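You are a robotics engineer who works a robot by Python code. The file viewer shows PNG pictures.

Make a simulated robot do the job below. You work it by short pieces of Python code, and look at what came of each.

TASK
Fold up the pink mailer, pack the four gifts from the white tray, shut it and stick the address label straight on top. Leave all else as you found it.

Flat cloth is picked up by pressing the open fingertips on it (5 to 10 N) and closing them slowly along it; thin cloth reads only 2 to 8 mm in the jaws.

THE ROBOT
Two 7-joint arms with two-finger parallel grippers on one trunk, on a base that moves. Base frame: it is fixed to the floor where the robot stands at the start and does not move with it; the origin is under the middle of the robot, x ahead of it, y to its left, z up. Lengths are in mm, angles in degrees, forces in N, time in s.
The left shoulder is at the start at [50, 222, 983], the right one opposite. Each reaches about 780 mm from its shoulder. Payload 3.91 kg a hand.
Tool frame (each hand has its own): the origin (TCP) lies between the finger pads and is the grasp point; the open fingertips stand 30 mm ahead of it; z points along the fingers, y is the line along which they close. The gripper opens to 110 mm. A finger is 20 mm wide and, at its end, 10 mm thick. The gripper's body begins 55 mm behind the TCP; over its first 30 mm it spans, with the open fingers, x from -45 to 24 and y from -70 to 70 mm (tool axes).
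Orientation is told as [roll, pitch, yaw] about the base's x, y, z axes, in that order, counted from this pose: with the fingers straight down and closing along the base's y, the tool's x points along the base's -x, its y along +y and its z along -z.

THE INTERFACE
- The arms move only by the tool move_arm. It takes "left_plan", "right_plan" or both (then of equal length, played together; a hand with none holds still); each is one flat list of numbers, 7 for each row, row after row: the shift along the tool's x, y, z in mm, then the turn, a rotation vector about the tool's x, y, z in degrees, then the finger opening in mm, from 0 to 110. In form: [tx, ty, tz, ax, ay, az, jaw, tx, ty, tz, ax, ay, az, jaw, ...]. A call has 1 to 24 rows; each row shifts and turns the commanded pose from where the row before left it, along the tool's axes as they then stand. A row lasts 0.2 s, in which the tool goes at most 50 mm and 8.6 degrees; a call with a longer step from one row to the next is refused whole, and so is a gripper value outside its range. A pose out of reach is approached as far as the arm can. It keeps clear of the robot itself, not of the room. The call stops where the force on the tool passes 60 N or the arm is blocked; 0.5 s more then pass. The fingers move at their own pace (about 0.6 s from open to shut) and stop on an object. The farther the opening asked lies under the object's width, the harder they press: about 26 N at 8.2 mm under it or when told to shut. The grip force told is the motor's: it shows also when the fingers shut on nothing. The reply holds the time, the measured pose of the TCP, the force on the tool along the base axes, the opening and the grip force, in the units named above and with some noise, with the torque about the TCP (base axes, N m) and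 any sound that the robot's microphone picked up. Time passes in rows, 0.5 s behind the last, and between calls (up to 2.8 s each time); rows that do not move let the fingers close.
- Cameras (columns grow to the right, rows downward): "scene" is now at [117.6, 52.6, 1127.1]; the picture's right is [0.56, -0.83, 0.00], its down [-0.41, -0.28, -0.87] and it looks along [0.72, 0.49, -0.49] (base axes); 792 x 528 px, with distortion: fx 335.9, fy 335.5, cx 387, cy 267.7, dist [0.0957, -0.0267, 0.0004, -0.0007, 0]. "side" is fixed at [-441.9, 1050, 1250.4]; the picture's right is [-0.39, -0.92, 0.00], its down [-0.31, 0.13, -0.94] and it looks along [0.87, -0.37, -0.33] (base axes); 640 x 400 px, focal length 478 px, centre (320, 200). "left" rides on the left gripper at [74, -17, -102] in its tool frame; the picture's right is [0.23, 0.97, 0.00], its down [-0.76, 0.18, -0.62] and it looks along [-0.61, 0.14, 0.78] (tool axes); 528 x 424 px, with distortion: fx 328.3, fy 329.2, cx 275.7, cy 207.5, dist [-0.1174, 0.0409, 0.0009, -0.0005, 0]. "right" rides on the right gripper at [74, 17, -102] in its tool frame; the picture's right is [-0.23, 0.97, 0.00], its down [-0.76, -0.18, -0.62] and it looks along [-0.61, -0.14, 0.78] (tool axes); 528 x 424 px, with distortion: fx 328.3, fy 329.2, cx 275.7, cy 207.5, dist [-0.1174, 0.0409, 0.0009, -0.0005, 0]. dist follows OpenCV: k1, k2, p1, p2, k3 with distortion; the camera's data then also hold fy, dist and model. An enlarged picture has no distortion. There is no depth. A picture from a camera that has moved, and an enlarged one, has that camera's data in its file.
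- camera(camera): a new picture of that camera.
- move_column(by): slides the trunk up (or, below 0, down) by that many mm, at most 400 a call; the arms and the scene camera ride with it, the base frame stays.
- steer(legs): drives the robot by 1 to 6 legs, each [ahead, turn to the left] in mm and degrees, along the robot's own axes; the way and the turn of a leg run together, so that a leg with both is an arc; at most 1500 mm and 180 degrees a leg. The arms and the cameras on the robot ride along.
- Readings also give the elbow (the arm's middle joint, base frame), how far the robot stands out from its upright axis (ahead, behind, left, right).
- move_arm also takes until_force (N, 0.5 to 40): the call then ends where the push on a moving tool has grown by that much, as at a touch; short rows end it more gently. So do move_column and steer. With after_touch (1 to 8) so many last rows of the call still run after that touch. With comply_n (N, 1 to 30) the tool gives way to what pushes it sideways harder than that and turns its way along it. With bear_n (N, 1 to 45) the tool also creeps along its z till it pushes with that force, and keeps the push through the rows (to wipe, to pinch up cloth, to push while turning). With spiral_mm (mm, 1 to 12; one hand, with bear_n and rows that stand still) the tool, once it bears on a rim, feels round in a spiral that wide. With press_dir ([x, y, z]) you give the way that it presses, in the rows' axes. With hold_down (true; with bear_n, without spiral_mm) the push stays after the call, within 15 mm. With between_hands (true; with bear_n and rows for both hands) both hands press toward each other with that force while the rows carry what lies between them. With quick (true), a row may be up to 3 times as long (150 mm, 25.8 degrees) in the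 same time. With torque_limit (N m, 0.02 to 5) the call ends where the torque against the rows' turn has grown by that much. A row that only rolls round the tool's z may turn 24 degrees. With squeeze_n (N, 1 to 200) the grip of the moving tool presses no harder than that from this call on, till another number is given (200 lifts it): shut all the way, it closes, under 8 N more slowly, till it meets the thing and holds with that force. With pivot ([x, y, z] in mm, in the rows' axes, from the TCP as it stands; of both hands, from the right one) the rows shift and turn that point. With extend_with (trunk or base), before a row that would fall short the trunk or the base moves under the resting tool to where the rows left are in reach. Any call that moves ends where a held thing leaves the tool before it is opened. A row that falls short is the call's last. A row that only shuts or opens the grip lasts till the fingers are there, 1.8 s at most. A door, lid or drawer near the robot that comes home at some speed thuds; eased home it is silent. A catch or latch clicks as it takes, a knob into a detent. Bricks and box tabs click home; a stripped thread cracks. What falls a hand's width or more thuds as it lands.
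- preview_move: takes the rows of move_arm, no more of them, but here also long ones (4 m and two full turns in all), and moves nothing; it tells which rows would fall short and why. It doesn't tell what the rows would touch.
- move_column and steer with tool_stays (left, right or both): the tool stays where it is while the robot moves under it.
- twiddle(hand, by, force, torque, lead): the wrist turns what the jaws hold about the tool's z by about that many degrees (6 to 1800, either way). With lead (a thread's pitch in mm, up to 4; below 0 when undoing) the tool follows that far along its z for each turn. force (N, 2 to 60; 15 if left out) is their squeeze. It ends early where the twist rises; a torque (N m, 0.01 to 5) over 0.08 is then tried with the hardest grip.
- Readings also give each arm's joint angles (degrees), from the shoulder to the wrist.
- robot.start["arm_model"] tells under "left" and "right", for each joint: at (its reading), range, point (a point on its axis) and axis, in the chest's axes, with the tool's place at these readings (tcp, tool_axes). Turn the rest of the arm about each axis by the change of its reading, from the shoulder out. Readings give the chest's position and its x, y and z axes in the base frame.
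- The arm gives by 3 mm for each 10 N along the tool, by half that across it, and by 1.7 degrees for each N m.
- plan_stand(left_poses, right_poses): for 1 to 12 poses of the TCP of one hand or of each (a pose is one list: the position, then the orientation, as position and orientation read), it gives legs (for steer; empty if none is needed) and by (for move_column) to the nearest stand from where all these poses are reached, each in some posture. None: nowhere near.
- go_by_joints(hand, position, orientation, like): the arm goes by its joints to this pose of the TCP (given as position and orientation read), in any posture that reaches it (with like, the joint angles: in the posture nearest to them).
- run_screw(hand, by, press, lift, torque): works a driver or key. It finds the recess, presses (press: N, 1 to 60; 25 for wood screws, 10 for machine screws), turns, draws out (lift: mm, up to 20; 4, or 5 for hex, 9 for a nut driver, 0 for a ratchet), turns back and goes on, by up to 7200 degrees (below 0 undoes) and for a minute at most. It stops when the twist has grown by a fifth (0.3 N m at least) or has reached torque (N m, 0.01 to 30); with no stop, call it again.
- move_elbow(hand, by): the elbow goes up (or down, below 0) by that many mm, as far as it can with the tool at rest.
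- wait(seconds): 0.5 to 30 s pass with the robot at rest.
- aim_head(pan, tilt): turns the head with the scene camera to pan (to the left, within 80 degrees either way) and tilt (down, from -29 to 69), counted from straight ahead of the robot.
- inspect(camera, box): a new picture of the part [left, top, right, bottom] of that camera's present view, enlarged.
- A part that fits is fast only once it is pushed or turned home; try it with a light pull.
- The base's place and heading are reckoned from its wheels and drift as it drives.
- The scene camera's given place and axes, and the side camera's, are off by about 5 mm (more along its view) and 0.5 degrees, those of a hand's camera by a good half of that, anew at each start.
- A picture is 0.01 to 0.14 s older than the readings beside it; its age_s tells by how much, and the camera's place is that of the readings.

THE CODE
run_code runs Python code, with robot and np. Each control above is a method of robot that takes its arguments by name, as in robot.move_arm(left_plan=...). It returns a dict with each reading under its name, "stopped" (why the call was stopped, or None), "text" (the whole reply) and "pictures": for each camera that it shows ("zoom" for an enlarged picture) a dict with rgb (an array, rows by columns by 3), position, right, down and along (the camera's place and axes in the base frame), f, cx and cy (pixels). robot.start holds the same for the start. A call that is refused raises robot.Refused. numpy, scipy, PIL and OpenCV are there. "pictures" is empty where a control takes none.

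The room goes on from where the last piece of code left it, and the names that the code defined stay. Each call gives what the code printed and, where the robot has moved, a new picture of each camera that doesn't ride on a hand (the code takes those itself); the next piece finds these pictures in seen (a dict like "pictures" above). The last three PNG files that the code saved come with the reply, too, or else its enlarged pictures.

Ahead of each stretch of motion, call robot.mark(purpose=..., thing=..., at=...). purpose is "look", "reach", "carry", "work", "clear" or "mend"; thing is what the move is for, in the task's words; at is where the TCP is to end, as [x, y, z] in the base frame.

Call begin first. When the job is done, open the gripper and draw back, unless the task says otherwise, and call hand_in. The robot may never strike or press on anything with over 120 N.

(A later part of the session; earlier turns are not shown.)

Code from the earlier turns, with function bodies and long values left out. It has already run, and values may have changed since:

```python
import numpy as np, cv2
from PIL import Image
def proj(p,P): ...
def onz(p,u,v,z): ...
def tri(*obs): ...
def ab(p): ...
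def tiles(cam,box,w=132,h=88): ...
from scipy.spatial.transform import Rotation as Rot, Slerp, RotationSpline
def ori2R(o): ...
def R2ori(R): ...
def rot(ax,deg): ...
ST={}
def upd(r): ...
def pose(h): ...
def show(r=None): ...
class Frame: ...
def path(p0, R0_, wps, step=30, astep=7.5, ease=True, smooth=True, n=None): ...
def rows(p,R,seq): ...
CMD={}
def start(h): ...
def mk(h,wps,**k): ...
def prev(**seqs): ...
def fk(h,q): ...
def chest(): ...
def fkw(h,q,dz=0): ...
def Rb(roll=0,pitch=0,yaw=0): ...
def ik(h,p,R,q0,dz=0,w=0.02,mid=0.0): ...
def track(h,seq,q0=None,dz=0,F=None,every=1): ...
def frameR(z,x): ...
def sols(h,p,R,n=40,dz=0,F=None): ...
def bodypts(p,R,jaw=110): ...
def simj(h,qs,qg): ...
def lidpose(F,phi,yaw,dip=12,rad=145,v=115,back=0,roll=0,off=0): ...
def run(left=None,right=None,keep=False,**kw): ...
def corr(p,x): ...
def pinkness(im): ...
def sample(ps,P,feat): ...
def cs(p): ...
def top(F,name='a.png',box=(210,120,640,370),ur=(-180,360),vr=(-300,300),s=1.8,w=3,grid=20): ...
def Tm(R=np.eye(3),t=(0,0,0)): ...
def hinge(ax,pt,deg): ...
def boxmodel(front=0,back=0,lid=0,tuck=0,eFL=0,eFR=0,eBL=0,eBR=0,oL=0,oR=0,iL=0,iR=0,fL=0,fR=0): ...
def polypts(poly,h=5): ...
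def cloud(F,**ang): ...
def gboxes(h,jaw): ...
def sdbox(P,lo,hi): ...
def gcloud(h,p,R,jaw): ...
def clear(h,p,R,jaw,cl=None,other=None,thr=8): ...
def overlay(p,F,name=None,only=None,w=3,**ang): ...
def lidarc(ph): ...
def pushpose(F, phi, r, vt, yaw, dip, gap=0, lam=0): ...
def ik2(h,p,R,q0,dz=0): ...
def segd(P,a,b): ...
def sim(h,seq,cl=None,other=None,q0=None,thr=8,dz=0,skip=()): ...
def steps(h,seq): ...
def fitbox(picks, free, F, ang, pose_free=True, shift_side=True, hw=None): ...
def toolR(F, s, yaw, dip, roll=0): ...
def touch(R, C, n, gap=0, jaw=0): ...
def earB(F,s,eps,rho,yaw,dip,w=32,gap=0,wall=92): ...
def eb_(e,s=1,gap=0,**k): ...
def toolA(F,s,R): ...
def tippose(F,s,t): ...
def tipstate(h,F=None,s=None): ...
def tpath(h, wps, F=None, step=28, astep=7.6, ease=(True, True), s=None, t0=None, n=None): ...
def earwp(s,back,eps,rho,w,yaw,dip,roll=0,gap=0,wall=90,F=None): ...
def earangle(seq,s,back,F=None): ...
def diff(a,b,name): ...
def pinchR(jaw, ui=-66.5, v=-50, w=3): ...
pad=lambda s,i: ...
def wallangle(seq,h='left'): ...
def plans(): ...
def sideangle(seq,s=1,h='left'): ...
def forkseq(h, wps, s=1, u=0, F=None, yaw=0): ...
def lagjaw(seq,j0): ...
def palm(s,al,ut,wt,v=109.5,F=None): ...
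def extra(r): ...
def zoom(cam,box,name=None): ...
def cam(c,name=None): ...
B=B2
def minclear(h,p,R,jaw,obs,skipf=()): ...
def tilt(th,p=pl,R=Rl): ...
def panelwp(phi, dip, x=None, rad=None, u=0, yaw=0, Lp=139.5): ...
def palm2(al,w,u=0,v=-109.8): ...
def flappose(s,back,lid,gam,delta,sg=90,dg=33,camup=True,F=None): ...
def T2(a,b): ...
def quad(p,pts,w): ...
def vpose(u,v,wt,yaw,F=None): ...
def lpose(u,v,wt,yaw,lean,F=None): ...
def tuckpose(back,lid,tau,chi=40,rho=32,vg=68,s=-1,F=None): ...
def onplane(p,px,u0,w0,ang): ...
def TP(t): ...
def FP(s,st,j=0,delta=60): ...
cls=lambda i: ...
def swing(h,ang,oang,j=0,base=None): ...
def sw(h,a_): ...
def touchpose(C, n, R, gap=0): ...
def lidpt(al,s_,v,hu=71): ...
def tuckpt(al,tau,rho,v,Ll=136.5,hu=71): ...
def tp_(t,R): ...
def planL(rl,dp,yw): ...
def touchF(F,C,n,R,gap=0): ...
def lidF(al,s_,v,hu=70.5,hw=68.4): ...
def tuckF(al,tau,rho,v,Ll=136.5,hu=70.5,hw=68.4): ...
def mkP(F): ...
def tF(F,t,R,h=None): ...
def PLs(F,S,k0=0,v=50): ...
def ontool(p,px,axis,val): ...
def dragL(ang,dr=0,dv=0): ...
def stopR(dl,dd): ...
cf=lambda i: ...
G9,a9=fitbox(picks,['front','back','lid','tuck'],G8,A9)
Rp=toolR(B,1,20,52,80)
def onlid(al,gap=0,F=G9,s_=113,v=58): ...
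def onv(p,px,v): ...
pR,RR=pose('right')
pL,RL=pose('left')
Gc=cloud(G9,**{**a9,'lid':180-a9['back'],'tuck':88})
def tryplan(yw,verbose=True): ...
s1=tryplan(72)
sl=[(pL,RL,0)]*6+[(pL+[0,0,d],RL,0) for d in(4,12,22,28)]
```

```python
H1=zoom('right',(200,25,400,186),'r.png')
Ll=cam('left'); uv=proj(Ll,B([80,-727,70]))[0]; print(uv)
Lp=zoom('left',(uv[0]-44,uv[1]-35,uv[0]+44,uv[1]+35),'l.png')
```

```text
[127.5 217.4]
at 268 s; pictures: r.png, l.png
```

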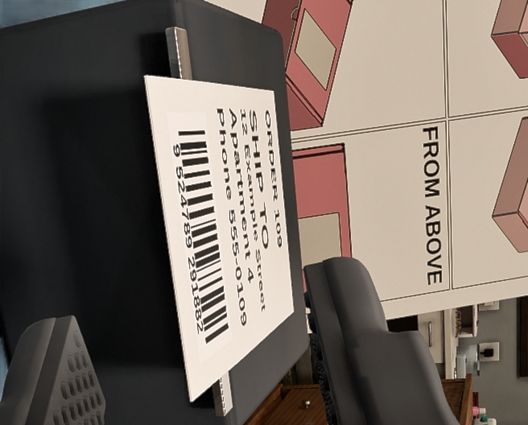

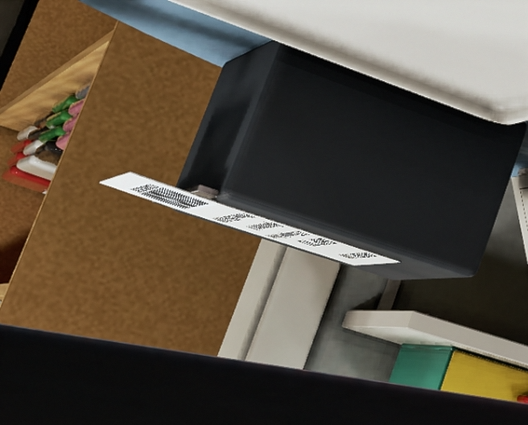

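```python
cH=[(144.5,75),(190,402),(294,312),(274,90)]  # near L, near R, far R, far L
cL=[(133,172),(99,182),(352,265),(400,262)]
for a_,b_ in zip(cH,cL): print(T2((H1,*a_),(Lp,*b_)))
for w in(74,76,78,80): quad(H1,cH,w)
print('bar',[B.inv(onz(H1,*px,800.5+77)).round(1) for px in[(176,28),(187,28),(222,416),(232,412)]])
```

```text
(array([  16.3, -675.6,   75.6]), [0.9, 0.9])
(array([  14.7, -749.1,   76. ]), [1.1, 1.1])
(array([ 127.6, -750. ,   76.7]), [1.1, 1.1])
(array([ 128.4, -675.5,   76.6]), [0.9, 0.9])
centre [  75.9 -712.8] sides [74.4, 117.3, 76.1, 117.4] dirs [-90.7, -0.7, 89.2, -179.8]
centre [  69.3 -712.3] sides [72.4, 114.1, 74.1, 114.2] dirs [-90.7, -0.7, 89.2, -179.8]
centre [  62.6 -711.8] sides [70.3, 110.9, 72.0, 111.0] dirs [-90.7, -0.7, 89.2, -179.8]
centre [  56.  -711.4] sides [68.3, 107.7, 69.9, 107.8] dirs [-90.7, -0.7, 89.2, -179.8]
bar [array([  33.8, -665.3,   77. ]), array([  41.7, -664.6,   77. ]), array([  30.6, -758.1,   77. ]), array([  39.3, -759.8,   77. ])]
at 268 s; pictures: none, as the robot has not moved
```

```python
offs={h:pose(h)[0]-CMD[h][0] for h in('left','right')}; print(offs)
Rg=toolR(B,-1,72,0,0)
s=mk('right',[(*tF(B,[-10,-724,83],toolR(B,-1,72,6,0),'right'),24),(*tF(B,[8,-718.5,76.5],Rg,'right'),24)],step=16)
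sim('right',s,None,thr=10)
r=prev(right=s+[(*tF(B,[28,-712,76],Rg,'right'),24)])
if 'every row' in r['text']:
    robot.mark(purpose='reach',thing='address label on the printer',at=[float(x) for x in tF(B,[28,-712,76],Rg)[0]])
    r=run(right=s,keep=True)
    print('tip',B.inv(pose('right')[0]+30*pose('right')[1][:,2]))
    Rr=cam('right','b.png'); H2=zoom('right',(170,0,420,200),'r.png')
```

```text
{'left': array([ 0.4, -2. ,  1. ]), 'right': array([-1. ,  1. , -0.4])}
r 3 ['table/body 7'] [  59.   88. -120.   61. -114.  -71.  -55.]
{'right': 5} every row is in reach
stopped: None
  > right joints allow a turn about the tool's z of: [220.0, -110.0]
left B [-24.5  59.3 130.4] oriB [ -7.7 -37.4 -57.4] F [-0.   0.4  0.3] M [-0.01, 0.0, 0.0] jaw 0.0 20.0 q [-49.7, 141.2, 25.6, 106.2, -12.7, 27.8, 112.5]
right B [ -18.8 -729.4   73.3] oriB [ 90.4  -0.2 -72.1] F [-0.6 -0.9  0.6] M [-0.01, -0.01, 0.0] jaw 23.8 0.1 q [60.9, 86.7, -123.4, 59.7, -112.5, -71.7, -55.6]
t 269.6 chest [-6.9, 590.1, 1115.1]
tip [   9.8 -720.1   73.5]
at 270 s; pictures: scene, side, b.png, r.png
```

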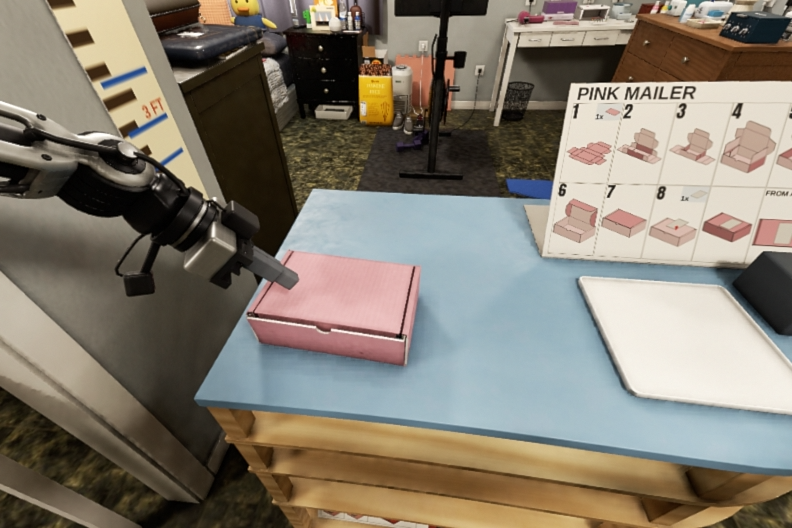

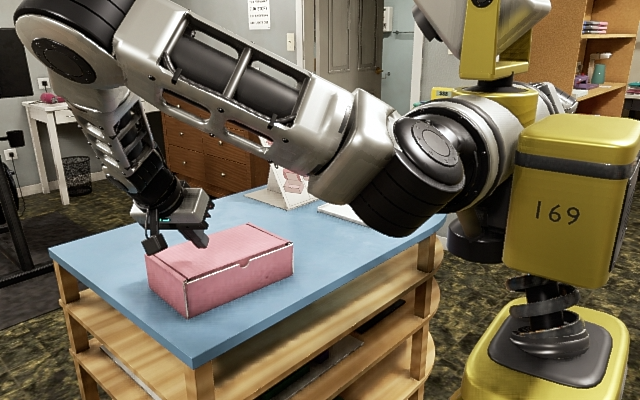

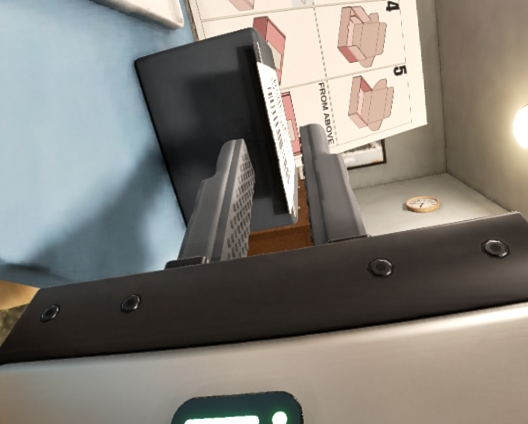

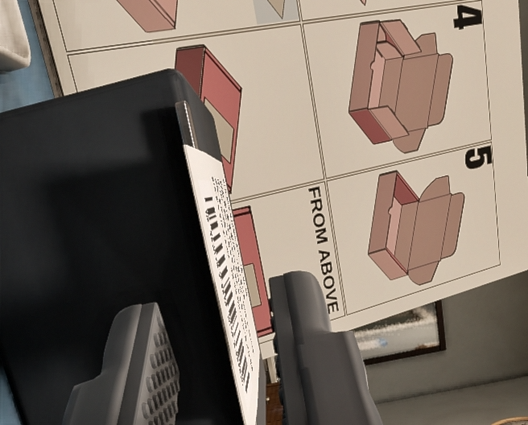

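```python
print('near L',T2((H1,144.5,75),(H2,183,143)),'far L',T2((H1,274,90),(H2,222,162)),'near R',T2((H1,190,402),(Rr,290.5,214)))
H3=zoom('right',(240,30,300,78),'a.png'); H4=zoom('right',(260,170,330,226),'b.png')
print('bar',T2((H1,176,28),(H2,181,101)),T2((H1,166,27),(H2,175,102)))
im=np.asarray(H1['rgb']).astype(np.uint8)[10:100,130:242]; Image.fromarray(cv2.resize(im,None,fx=5,fy=5,interpolation=cv2.INTER_CUBIC)).save('c.png')
```

```text
near L (array([  19.6, -674.7,   73.3]), [0.5, 0.5]) far L (array([ 130.7, -675. ,   75.1]), [0.3, 0.3]) near R (array([  18.5, -750. ,   73.4]), [0.3, 0.3])
bar (array([  47.2, -662.8,   72.3]), [0.6, 0.6]) (array([  43.4, -662.9,   71.1]), [0.3, 0.3])
at 270 s; pictures: a.png, b.png, c.png
```

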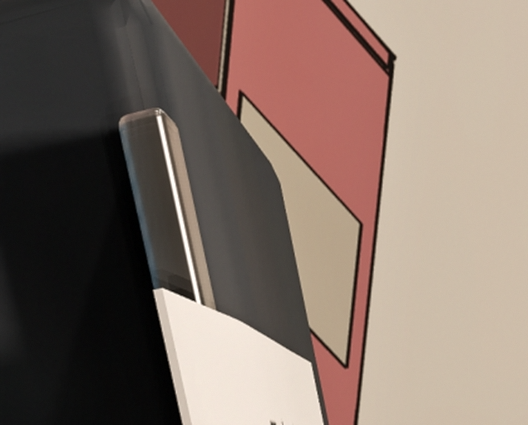

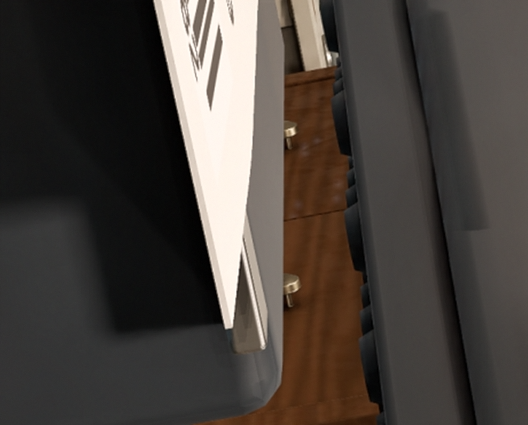

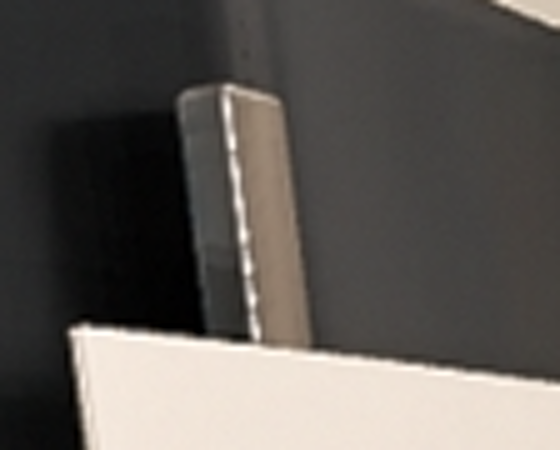

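```python
offs={h:pose(h)[0]-CMD[h][0] for h in('left','right')}; print(offs)
Rg=toolR(B,-1,72,2.5,0)
s=[(*tF(B,[20,-716.5,75],toolR(B,-1,72,1.5,0),'right'),24),(*tF(B,[30,-713.5,75],Rg,'right'),20),(*tF(B,[34,-712.3,75],Rg,'right'),14)]
r=run(right=s,keep=True)
print('tip',B.inv(pose('right')[0]+30*pose('right')[1][:,2]))
Rr=cam('right','b.png'); H2=zoom('right',(200,40,360,168),'r.png')
```

```text
{'left': array([ 0.4, -2. ,  0.9]), 'right': array([ 1.3,  0.3, -3.6])}
stopped: None
  > right joints allow a turn about the tool's z of: [220.0, -120.0]
left B [-24.5  59.3 130.3] oriB [ -7.7 -37.4 -57.4] F [-0.3  0.9  1. ] M [0.0, 0.01, -0.01] jaw 0.0 20.3 q [-49.7, 141.2, 25.6, 106.2, -12.7, 27.8, 112.5]
right B [   5.9 -721.3   79.2] oriB [ 87.6   0.  -72. ] F [ 0.5 -0.7  0.2] M [-0.01, -0.07, 0.01] jaw 14.3 0.1 q [64.0, 86.6, -120.6, 60.3, -117.8, -64.5, -52.9]
t 270.7 chest [-6.8, 590.1, 1115.1]
tip [  34.4 -712.    77.9]
at 271 s; pictures: scene, side, b.png, r.png
```

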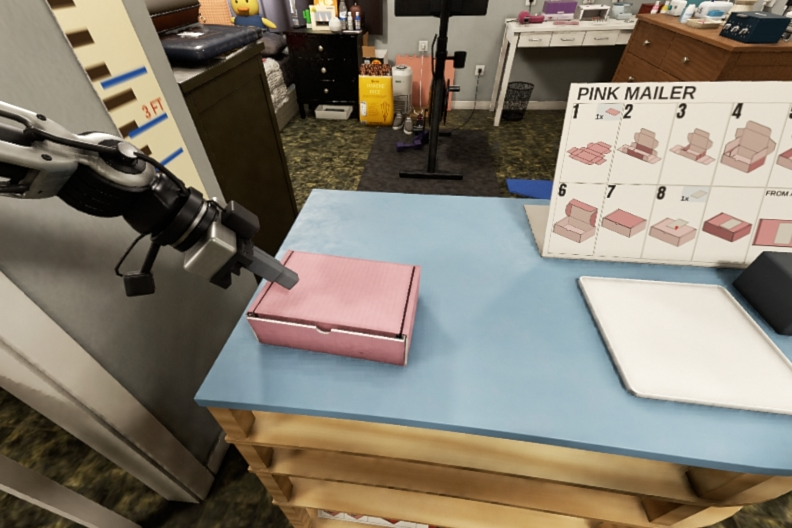

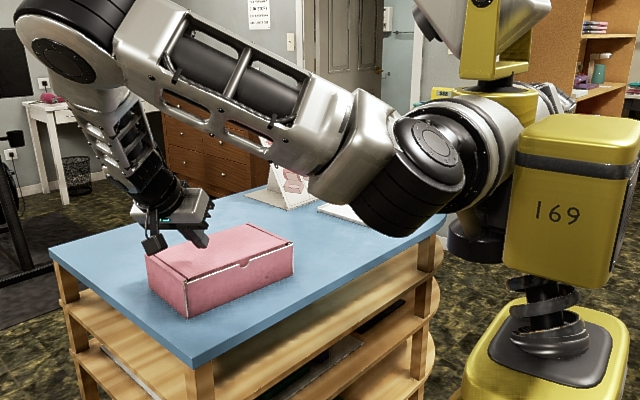

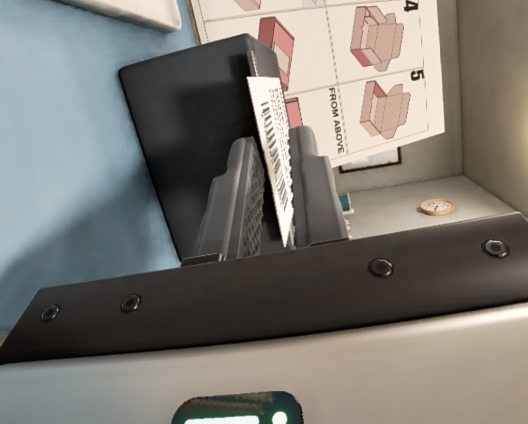

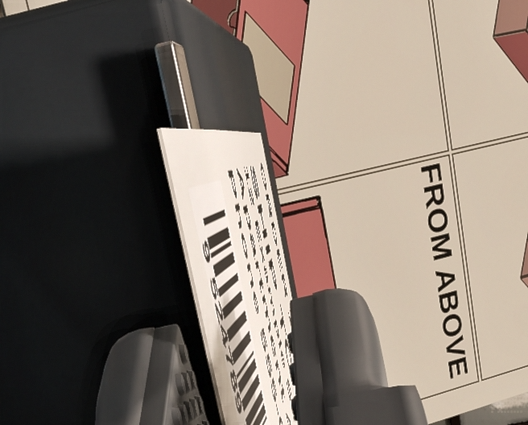

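```python
p,R=CMD['right']; p=p+[0,0,-2.5]
r=run(right=[(p,R,14),(p,R,0),(p,R,0)],keep=True,squeeze_n=200)
Rr=cam('right','b.png')
robot.mark(purpose='carry',thing='address label off the printer',at=[float(x) for x in p+B.R@[-14,0,22]])
r=run(right=[(p+B.R@[du,0,dw],R,0) for du,dw in[(-1,4),(-4,10),(-9,16),(-14,22)]],keep=True,until_force=9)
print('tip',B.inv(pose('right')[0]+30*pose('right')[1][:,2]))
Rr=cam('right','r.png')
Ll=cam('left'); uv=proj(Ll,B([65,-727,75]))[0]
Lp=zoom('left',(uv[0]-50,uv[1]-40,uv[0]+50,uv[1]+40),'l.png')
```

```text
stopped: None
  > right joints allow a turn about the tool's z of: [220.0, -120.0]
left B [-24.4  59.4 130.4] oriB [ -7.7 -37.4 -57.4] F [ 0.8  0.7 -0.9] M [-0.02, -0.03, -0.01] jaw 0.0 20.2 q [-49.7, 141.1, 25.6, 106.2, -12.7, 27.8, 112.5]
right B [   4.5 -722.2   77.2] oriB [ 87.8   0.3 -72. ] F [-0.9 -0.3  1.1] M [0.19, 0.02, -0.09] jaw 0.2 24.6 q [63.5, 86.2, -120.8, 60.0, -117.1, -65.1, -52.9]
t 271.5 chest [-6.9, 590.1, 1115.1]
stopped: None
  > right joints allow a turn about the tool's z of: [220.0, -120.0]
left B [-24.4  59.4 130.4] oriB [ -7.7 -37.4 -57.4] F [0.  0.1 0.3] M [0.02, 0.02, -0.01] jaw 0.0 20.4 q [-49.7, 141.1, 25.6, 106.2, -12.7, 27.8, 112.5]
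right B [ -10.2 -721.3   99. ] oriB [ 87.6   0.  -71.9] F [ 0.1 -0.4 -0.4] M [-0.01, 0.02, -0.01] jaw 0.1 24.7 q [66.0, 92.7, -117.8, 66.7, -122.8, -61.4, -52.2]
t 273.0 chest [-6.8, 590.1, 1115.1]
tip [  18.3 -712.    97.7]
at 273 s; pictures: scene, side, b.png, r.png, l.png
```

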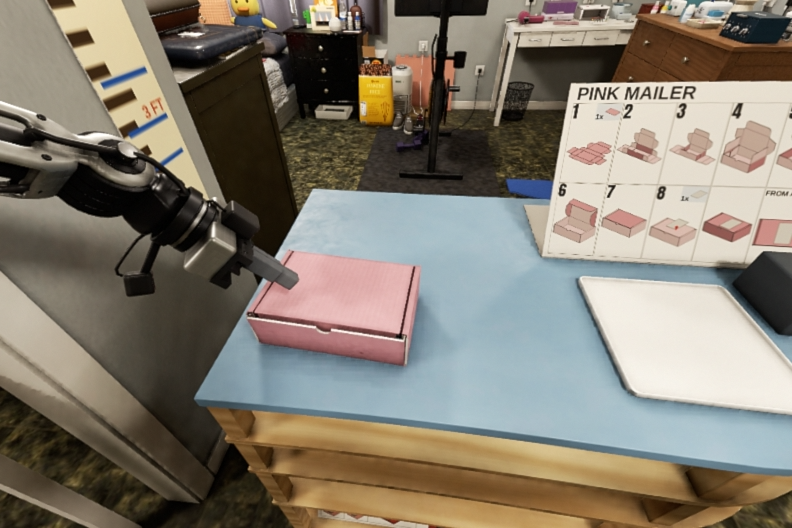

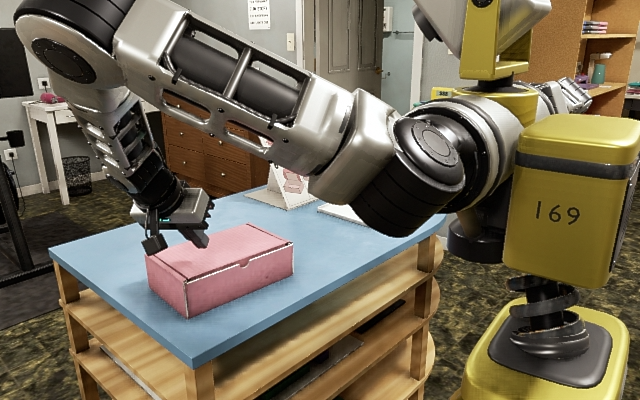

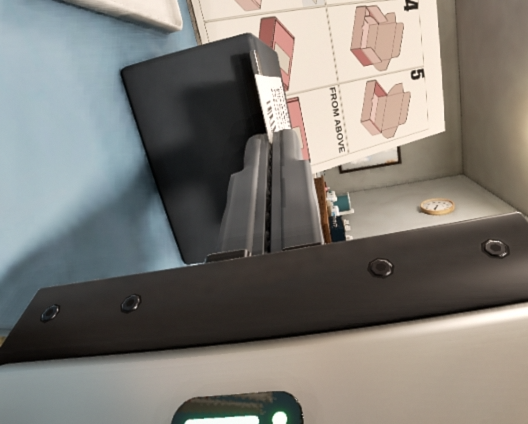

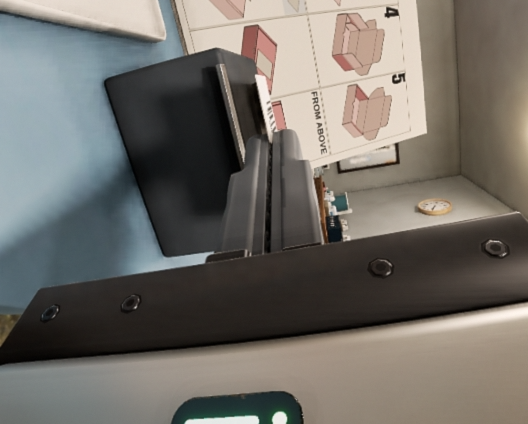

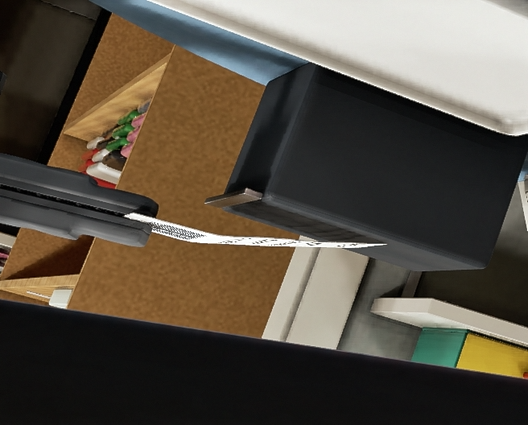

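```python
Z=cs(zoom('scene',(220,235,450,388)))
picks=[(Z,(614,340),'lid',(274,-101.5,0)),(Z,(115,264),'lid',(274,101.5,0)),(Z,(627,365),'front',(-138.3,-109.3,1.5)),(Z,(93,282),'front',(-138.3,109.3,1.5)),(Z,(633,450),'base',(-72,-112.5,0)),(Z,(135,368),'base',(-72,112.5,0)),(Z,(686,105),'oR',(72,-180,0)),(Z,(231,51),'oL',(72,180,0)),(Z,(660,107),'lid',(138,-101.5,0)),(Z,(250,56),'lid',(138,101.5,0))]
G10,a10=fitbox(picks,['front','back','lid'],G9,{**a9,'lid':89,'tuck':88})
print('G10 in B',B.inv(G10.o),G10.th-B.th)
overlay(Z,G10,'a.png',w=0,only=('lid','front','oR','oL'),**a10)
top(G10,'b.png',box=(230,240,440,380),ur=(-100,100),vr=(-130,130),s=3,w=70,grid=10)
```

```text
dpose [-6.8 -0.4  1.2] side [-0.  0. -0.] {'front': 83.7, 'back': 93.0, 'lid': 86.2}
res [1.3 1.2 0.2 0.5 1.  0.8 0.7 1.2 0.5 0.9]
G10 in B [ 11.7 -10.2   1.5] -4.80038159430276
at 273 s; pictures: a.png, b.png
```

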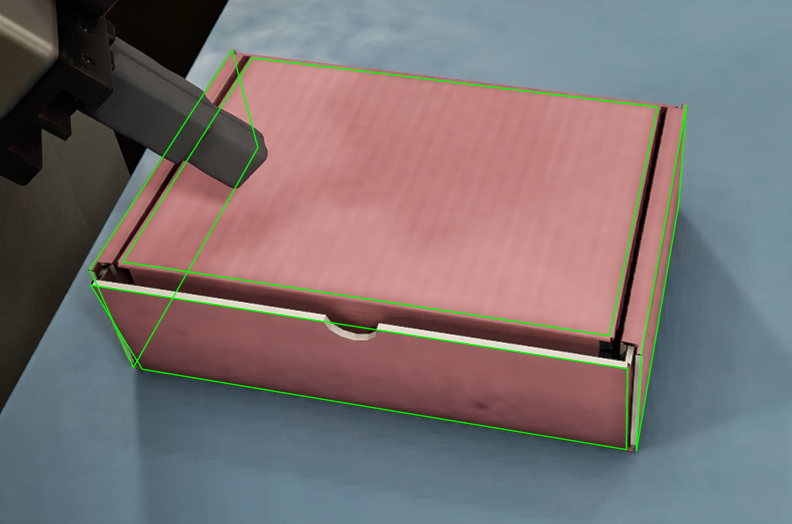

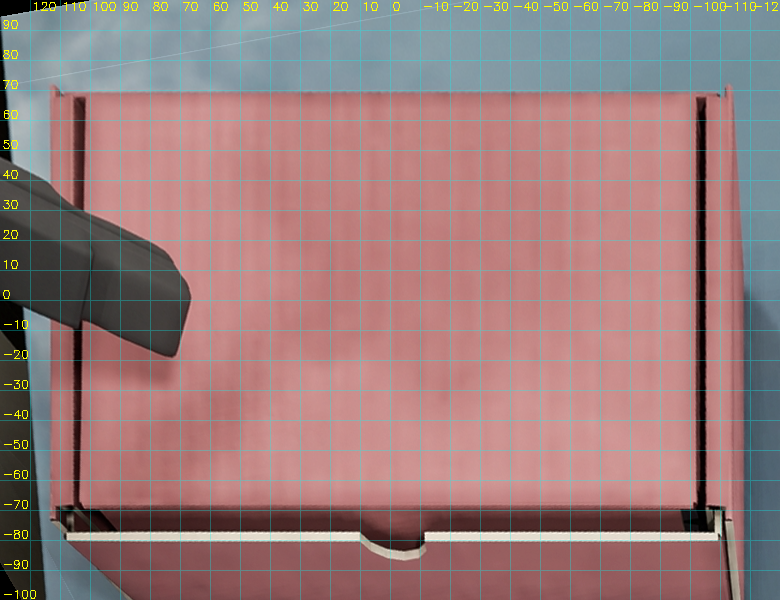

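```python
Rg0=CMD['right'][1]
def Rlab(th,dy=0): return G10.R@rot('z',dy)@rot('y',th)@rot('z',0.4)@B.R.T@Rg0
print(toolA(B,-1,Rlab(0)),toolA(B,-1,Rlab(10)))
offs={'left':np.zeros(3),'right':np.zeros(3)}
s=mk('right',[(*tF(B,[8,-700,128],Rg0),0),(*tF(B,[5,-600,140],Rg0),0),(*tF(B,[0,-400,142],Rlab(0,2)),0),(*tF(G10,[-42,-190,138],Rlab(0)),0)],step=44)
q=sim('right',s,cloud(G10,**a10),thr=10)
e=[(*tF(G10,[-42,-16.5,125],Rlab(0)),0),(*tF(G10,[-42,-16.5,88],Rlab(8)),0),(*tF(G10,[-70,-16.5,90],Rlab(8)),0)]
q=sim('right',e,cloud(G10,**a10),q0=q,thr=10)
r=robot.preview_move(right_plan=rows(*start('right'),s+e)); print(r['text'],len(s))
```

```text
[76.4  2.5 -0. ] [76.  12.   3.2]
r 8 ['j4=137'] 
r 9 ['j4=140'] 
r 10 ['j4=142'] 
r 11 ['j4=143'] 
r 12 ['j4=141'] 
r 13 ['j4=140'] [  75.   35. -124.  140.  -35. -106. -163.]
r 0 ['j6=-108'] 
r 1 ['front/F- 7', 'lid/f- 7', 'tuck/F- 8'] 
r 2 ['lid/f- 8', 'tuck/f- 8', 'j6=-110'] [  73.   -3. -117.  112.   -9. -110. -156.]
every row is in reach 14
at 273 s; pictures: scene, side
```

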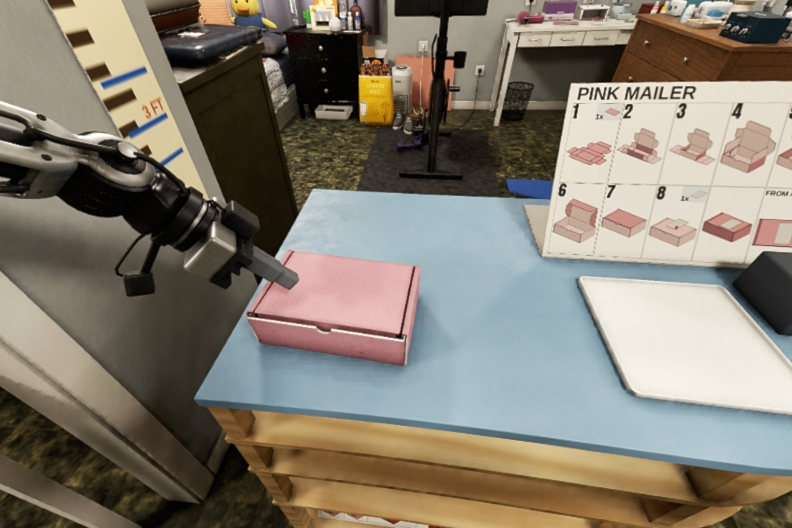

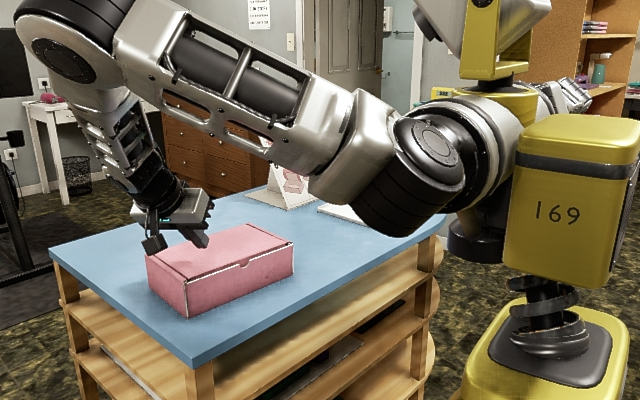

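```python
import inspect as _i
print(type(s), len(s))
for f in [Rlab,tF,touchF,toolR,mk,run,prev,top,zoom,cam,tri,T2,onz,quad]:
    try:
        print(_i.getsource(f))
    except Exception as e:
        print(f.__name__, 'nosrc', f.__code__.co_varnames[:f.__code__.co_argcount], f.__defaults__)
print(CMD)
print(pose('right'),pose('left'))
print(prev(right=s))
```

```text
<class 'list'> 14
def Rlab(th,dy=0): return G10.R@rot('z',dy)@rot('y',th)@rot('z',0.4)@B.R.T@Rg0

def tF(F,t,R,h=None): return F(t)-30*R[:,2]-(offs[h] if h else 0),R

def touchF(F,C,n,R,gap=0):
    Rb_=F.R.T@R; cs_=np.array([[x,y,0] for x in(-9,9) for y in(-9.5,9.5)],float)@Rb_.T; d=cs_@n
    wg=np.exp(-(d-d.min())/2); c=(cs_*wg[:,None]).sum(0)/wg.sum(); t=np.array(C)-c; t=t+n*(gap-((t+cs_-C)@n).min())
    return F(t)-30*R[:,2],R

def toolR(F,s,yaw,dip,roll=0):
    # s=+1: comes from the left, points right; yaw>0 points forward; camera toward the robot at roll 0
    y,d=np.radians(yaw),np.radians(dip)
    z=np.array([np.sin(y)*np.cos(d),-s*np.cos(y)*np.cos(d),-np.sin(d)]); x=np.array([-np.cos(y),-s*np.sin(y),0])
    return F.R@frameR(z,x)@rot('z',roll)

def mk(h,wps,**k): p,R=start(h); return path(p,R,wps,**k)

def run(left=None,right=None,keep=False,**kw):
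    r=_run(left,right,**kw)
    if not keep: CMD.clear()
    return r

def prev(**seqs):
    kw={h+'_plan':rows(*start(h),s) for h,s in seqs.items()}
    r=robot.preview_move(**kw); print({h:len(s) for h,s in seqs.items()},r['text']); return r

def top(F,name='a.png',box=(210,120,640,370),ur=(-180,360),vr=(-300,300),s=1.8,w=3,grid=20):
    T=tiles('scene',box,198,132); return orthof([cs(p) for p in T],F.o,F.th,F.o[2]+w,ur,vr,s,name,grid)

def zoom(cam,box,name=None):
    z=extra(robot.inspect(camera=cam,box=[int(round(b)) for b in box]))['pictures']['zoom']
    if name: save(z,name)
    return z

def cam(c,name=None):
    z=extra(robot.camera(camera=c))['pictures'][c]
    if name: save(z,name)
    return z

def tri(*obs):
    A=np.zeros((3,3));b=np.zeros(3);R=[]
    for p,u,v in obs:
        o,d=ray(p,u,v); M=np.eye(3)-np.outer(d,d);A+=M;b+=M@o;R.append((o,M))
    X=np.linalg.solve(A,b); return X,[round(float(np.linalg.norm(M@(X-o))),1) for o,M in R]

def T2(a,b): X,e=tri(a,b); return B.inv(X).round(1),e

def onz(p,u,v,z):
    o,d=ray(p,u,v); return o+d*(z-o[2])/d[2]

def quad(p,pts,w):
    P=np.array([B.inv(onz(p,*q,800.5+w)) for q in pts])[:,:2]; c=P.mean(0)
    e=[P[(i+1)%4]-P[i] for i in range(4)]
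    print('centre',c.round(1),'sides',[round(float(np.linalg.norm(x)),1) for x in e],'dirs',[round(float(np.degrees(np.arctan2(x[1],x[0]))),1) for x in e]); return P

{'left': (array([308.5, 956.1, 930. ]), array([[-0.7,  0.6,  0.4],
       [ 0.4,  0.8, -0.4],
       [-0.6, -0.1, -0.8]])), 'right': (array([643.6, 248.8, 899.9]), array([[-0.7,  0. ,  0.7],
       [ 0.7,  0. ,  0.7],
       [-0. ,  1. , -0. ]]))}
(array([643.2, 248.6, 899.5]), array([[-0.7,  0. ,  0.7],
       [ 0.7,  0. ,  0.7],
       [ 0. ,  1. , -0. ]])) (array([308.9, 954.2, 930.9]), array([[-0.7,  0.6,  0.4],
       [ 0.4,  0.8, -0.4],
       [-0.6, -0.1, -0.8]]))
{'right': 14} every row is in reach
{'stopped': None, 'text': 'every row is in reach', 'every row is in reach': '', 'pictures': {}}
at 273 s; pictures: scene, side
```

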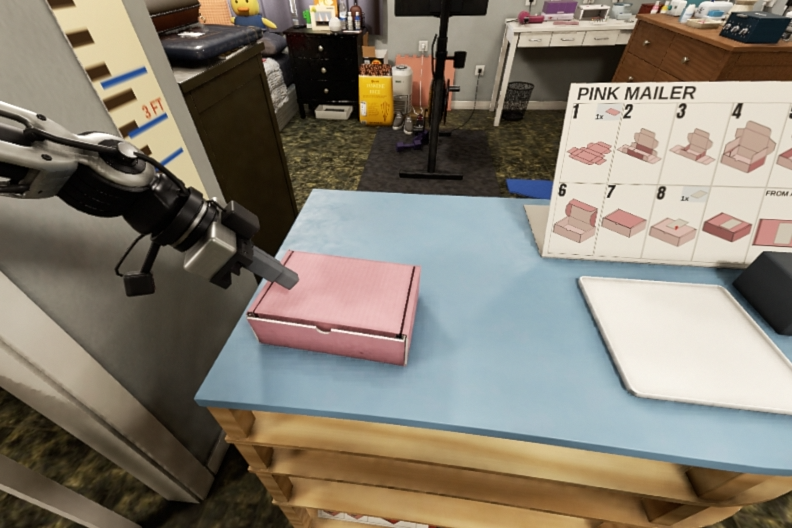

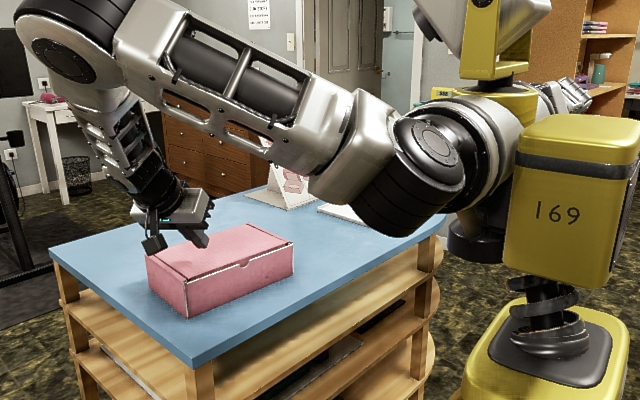

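```python
for p_,R_,j_ in s: print(B.inv(p_+30*R_[:,2]).round(1), j_)
robot.mark(purpose='carry',thing='address label',at=[float(x) for x in s[-1][0]])
r=run(right=s,keep=True)
pr=cam('right','r1.png'); pl=cam('left','l1.png')
```

```text
[  11.7 -705.5  120.3] 0
[   3.5 -679.3  133.8] 0
[   4.3 -633.   138.7] 0
[   4.7 -587.8  140.2] 0
[   4.5 -545.9  140.9] 0
[   4.6 -503.9  141.5] 0
[   4.1 -462.   141.8] 0
[   1.9 -420.4  142. ] 0
[  -2.6 -379.4  142. ] 0
[  -9.2 -338.4  141.8] 0
[ -17.6 -297.5  141.4] 0
[ -27.7 -256.7  140.8] 0
[ -39.5 -216.2  140. ] 0
[ -46.  -196.   139.5] 0
stopped: None
  > right joints allow a turn about the tool's z of: [360.0, -30.0]
left B [-24.4  59.2 130.4] oriB [ -7.7 -37.4 -57.4] F [-0.5  0.3 -0.5] M [0.0, 0.0, 0.0] jaw 0.0 20.5 q [-49.6, 141.2, 25.6, 106.2, -12.7, 27.8, 112.5]
right B [ -74.  -203.2  141.2] oriB [ 87.6   0.2 -76.2] F [ 0.6  0.2 -0.3] M [0.03, 0.05, 0.0] jaw 0.1 24.9 q [66.7, 39.8, -116.0, 140.0, -39.1, -100.1, -169.2]
t 276.3 chest [-6.8, 590.0, 1114.5]
at 276 s; pictures: scene, side, r1.png, l1.png
```

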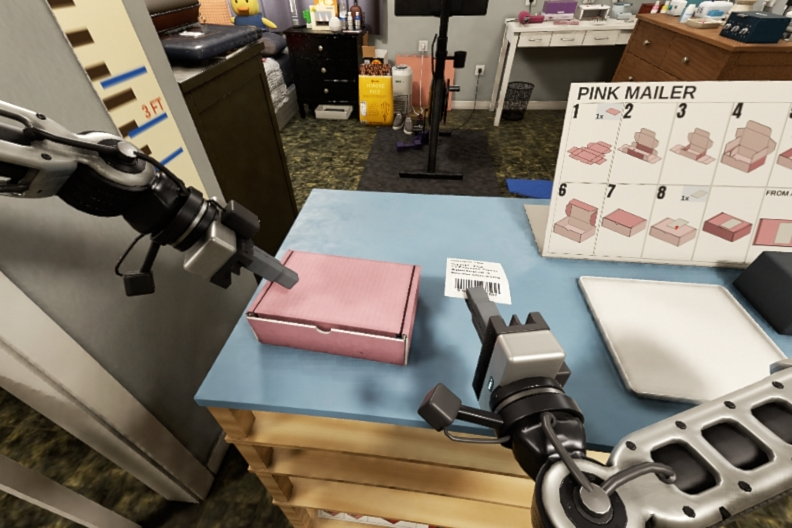

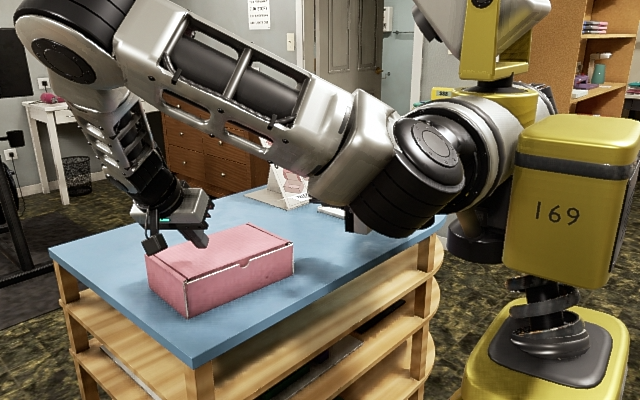

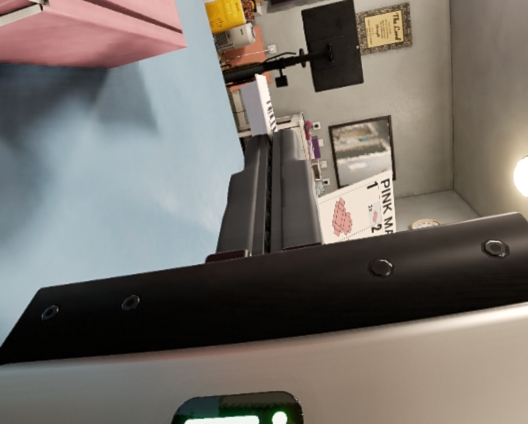

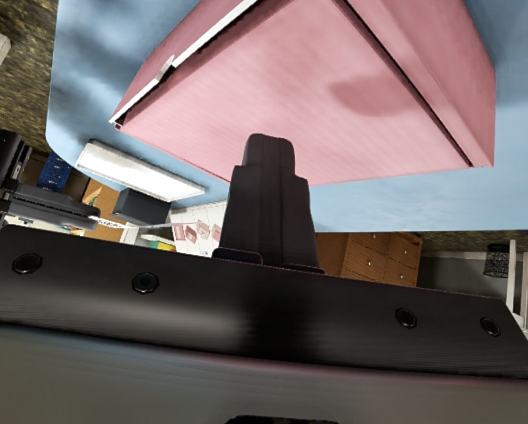

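```python
z1=cs(zoom('scene',(420,240,540,320),'z1.png'))
z2=zoom('left',(70,180,190,276),'z2.png')
z3=zoom('right',(205,55,325,151),'z3.png')
print(z1['rgb'].shape,z2['rgb'].shape,z3['rgb'].shape)
```

```text
(524, 792, 3) (425, 528, 3) (425, 528, 3)
at 276 s; pictures: z1.png, z2.png, z3.png
```

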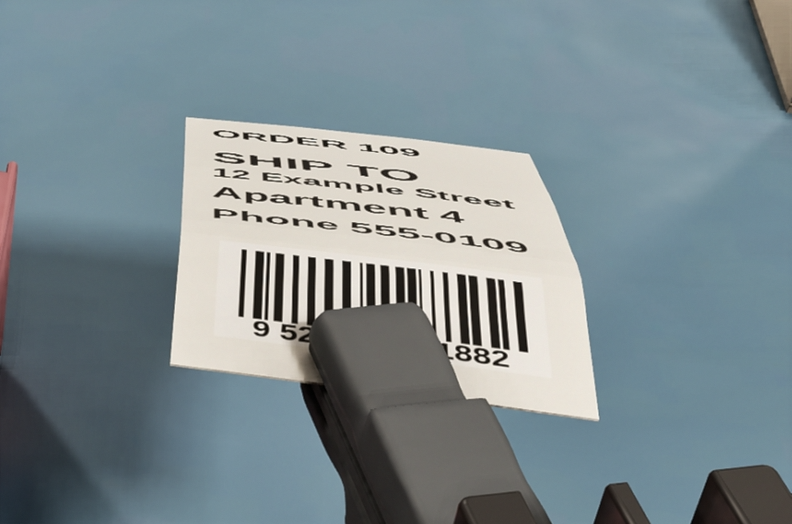

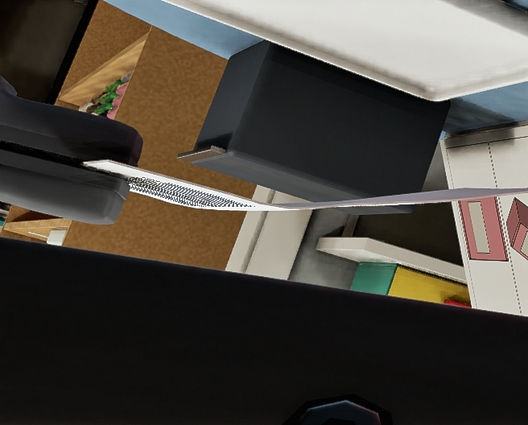

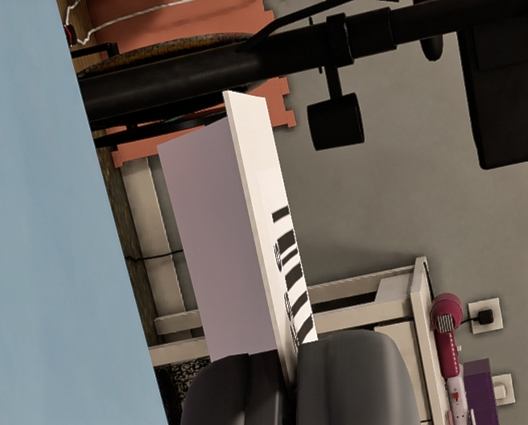

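```python
z4=zoom('left',(140,185,230,257),'z4.png')
def TG(*o): X,e=tri(*o); return G10.inv(X).round(1),e
print('near-left',TG((z1,170,365),(z2,83,162),(z3,226,91)), TG((z1,170,365),(z3,226,91)),TG((z1,170,365),(z2,83,162)))
print('bend1-left',TG((z1,181,218),(z2,272,208),(z3,265,97)))
print('far-left',TG((z1,187,117),(z3,157,145)))
p,R=pose('right'); print('tip',G10.inv(p+30*R[:,2]), 'cmd', G10.inv(CMD['right'][0]+30*CMD['right'][1][:,2]))
print((G10.R.T@R).round(3))
for w in (136,138,140):
    print(w,[G10.inv(onz(z1,*q,G10.o[2]+w)).round(1) for q in [(170,365),(599,419),(581,276),(181,218)]])
```

```text
near-left (array([ -60.4, -153.3,  141.1]), [1.8, 1.3, 2.0]) (array([ -55.2, -153.1,  138.2]), [0.1, 0.1]) (array([ -60.8, -152.8,  142.6]), [0.9, 0.9])
bend1-left (array([ -21.3, -152.8,  139.2]), [3.1, 1.9, 2.3])
far-left (array([  51.3, -152.6,  107.7]), [0.3, 0.3])
tip [ -40.9 -190.   138.4] cmd [ -42. -190.  138.]
[[-0.3  0.   0.9]
 [ 0.9  0.   0.3]
 [ 0.   1.  -0. ]]
136 [array([ -53.1, -153.1,  136. ]), array([ -52.4, -228.9,  136. ]), array([ -15.7, -228.2,  136. ]), array([ -13.3, -152.6,  136. ])]
138 [array([ -55., -153.,  138.]), array([ -54.3, -228.3,  138. ]), array([ -17.9, -227.7,  138. ]), array([ -15.4, -152.5,  138. ])]
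140 [array([ -57. , -152.9,  140. ]), array([ -56.2, -227.7,  140. ]), array([ -20.1, -227.1,  140. ]), array([ -17.6, -152.4,  140. ])]
at 276 s; pictures: z4.png
```

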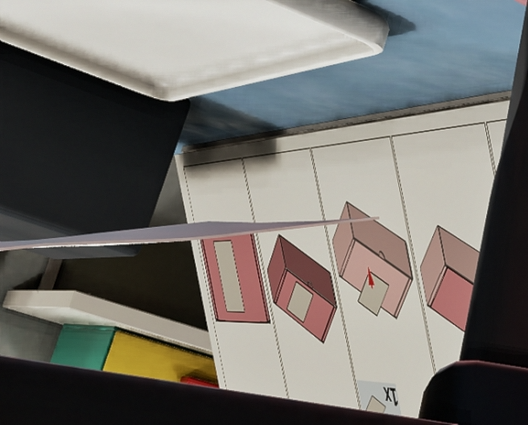

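```python
zc=zoom('scene',(645,175,792,265),'zc.png')
zd=zoom('left',(160,195,230,265),'zd.png')
```

```text
at 276 s; pictures: zc.png, zd.png
```

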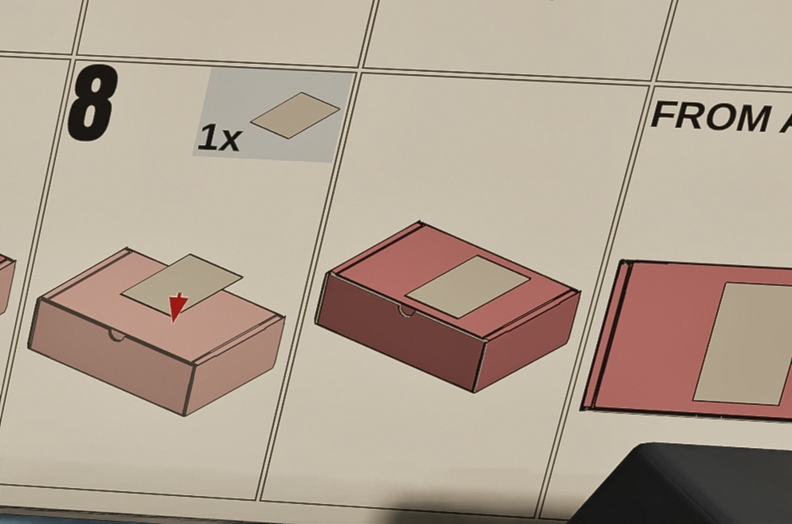

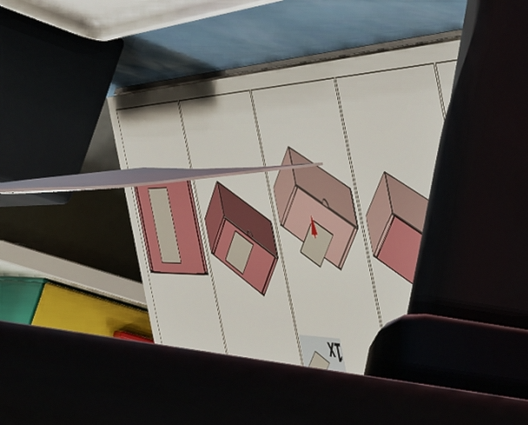

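```python
top(G10,'t1.png',box=(230,240,440,380),ur=(-100,100),vr=(-130,130),s=3,w=70,grid=10)
n=np.array([0,0,1.])
offs={h:pose(h)[0]-CMD[h][0] for h in ('left','right')}; print(offs)
sr=mk('right',[(*tF(G10,(-37,-80,128),Rlab(0)),0),(*tF(G10,(-36,-16,114),Rlab(0)),0)],step=35)
prev(right=sr)
for Rq,nm in [(Rp,'Rp'),(toolR(B,1,20,60,80),'d60'),(toolR(B,1,20,68,80),'d68'),(toolR(B,1,30,60,80),'y30d60')]:
    sl=mk('left',[(*touchF(G10,(30,35,70),n,Rq,30),0),(*touchF(G10,(38,-16,70),n,Rq,12),0),(*touchF(G10,(38,-16,70),n,Rq,0),0),(*touchF(G10,(0,-16,70),n,Rq,0),0),(*touchF(G10,(-38,-16,70),n,Rq,0),0)],step=35)
    print(nm); prev(left=sl)
```

```text
{'left': array([ 0.5, -2. ,  0.9]), 'right': array([1.1, 0.3, 0.4])}
{'right': 7} every row is in reach
Rp
{'left': 8} left hand would fall short: row 4, 5 (row 4: joint 1, 2 at its end (1 is at the shoulder); short by 13.0 mm and 0.0 degrees; another posture of the arm reaches the last pose; with extend_with the robot looks for a place from which the rows are in reach)
d60
{'left': 8} left hand would fall short: row 4, 5 (row 4: joint 1, 2 at its end (1 is at the shoulder); short by 33.0 mm and 0.0 degrees; another posture of the arm reaches the last pose; with extend_with the robot looks for a place from which the rows are in reach)
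d68
{'left': 8} left hand would fall short: row 3, 4, 5 (row 3: joint 1, 2 at its end (1 is at the shoulder); short by 11.0 mm and 2.0 degrees; another posture of the arm reaches the last pose; with extend_with the robot looks for a place from which the rows are in reach)
y30d60
{'left': 8} left hand would fall short: row 4, 5 (row 4: joint 1, 2 at its end (1 is at the shoulder); short by 21.0 mm and 0.0 degrees; another posture of the arm reaches the last pose; with extend_with the robot looks for a place from which the rows are in reach)
at 276 s; pictures: scene, side, t1.png
```

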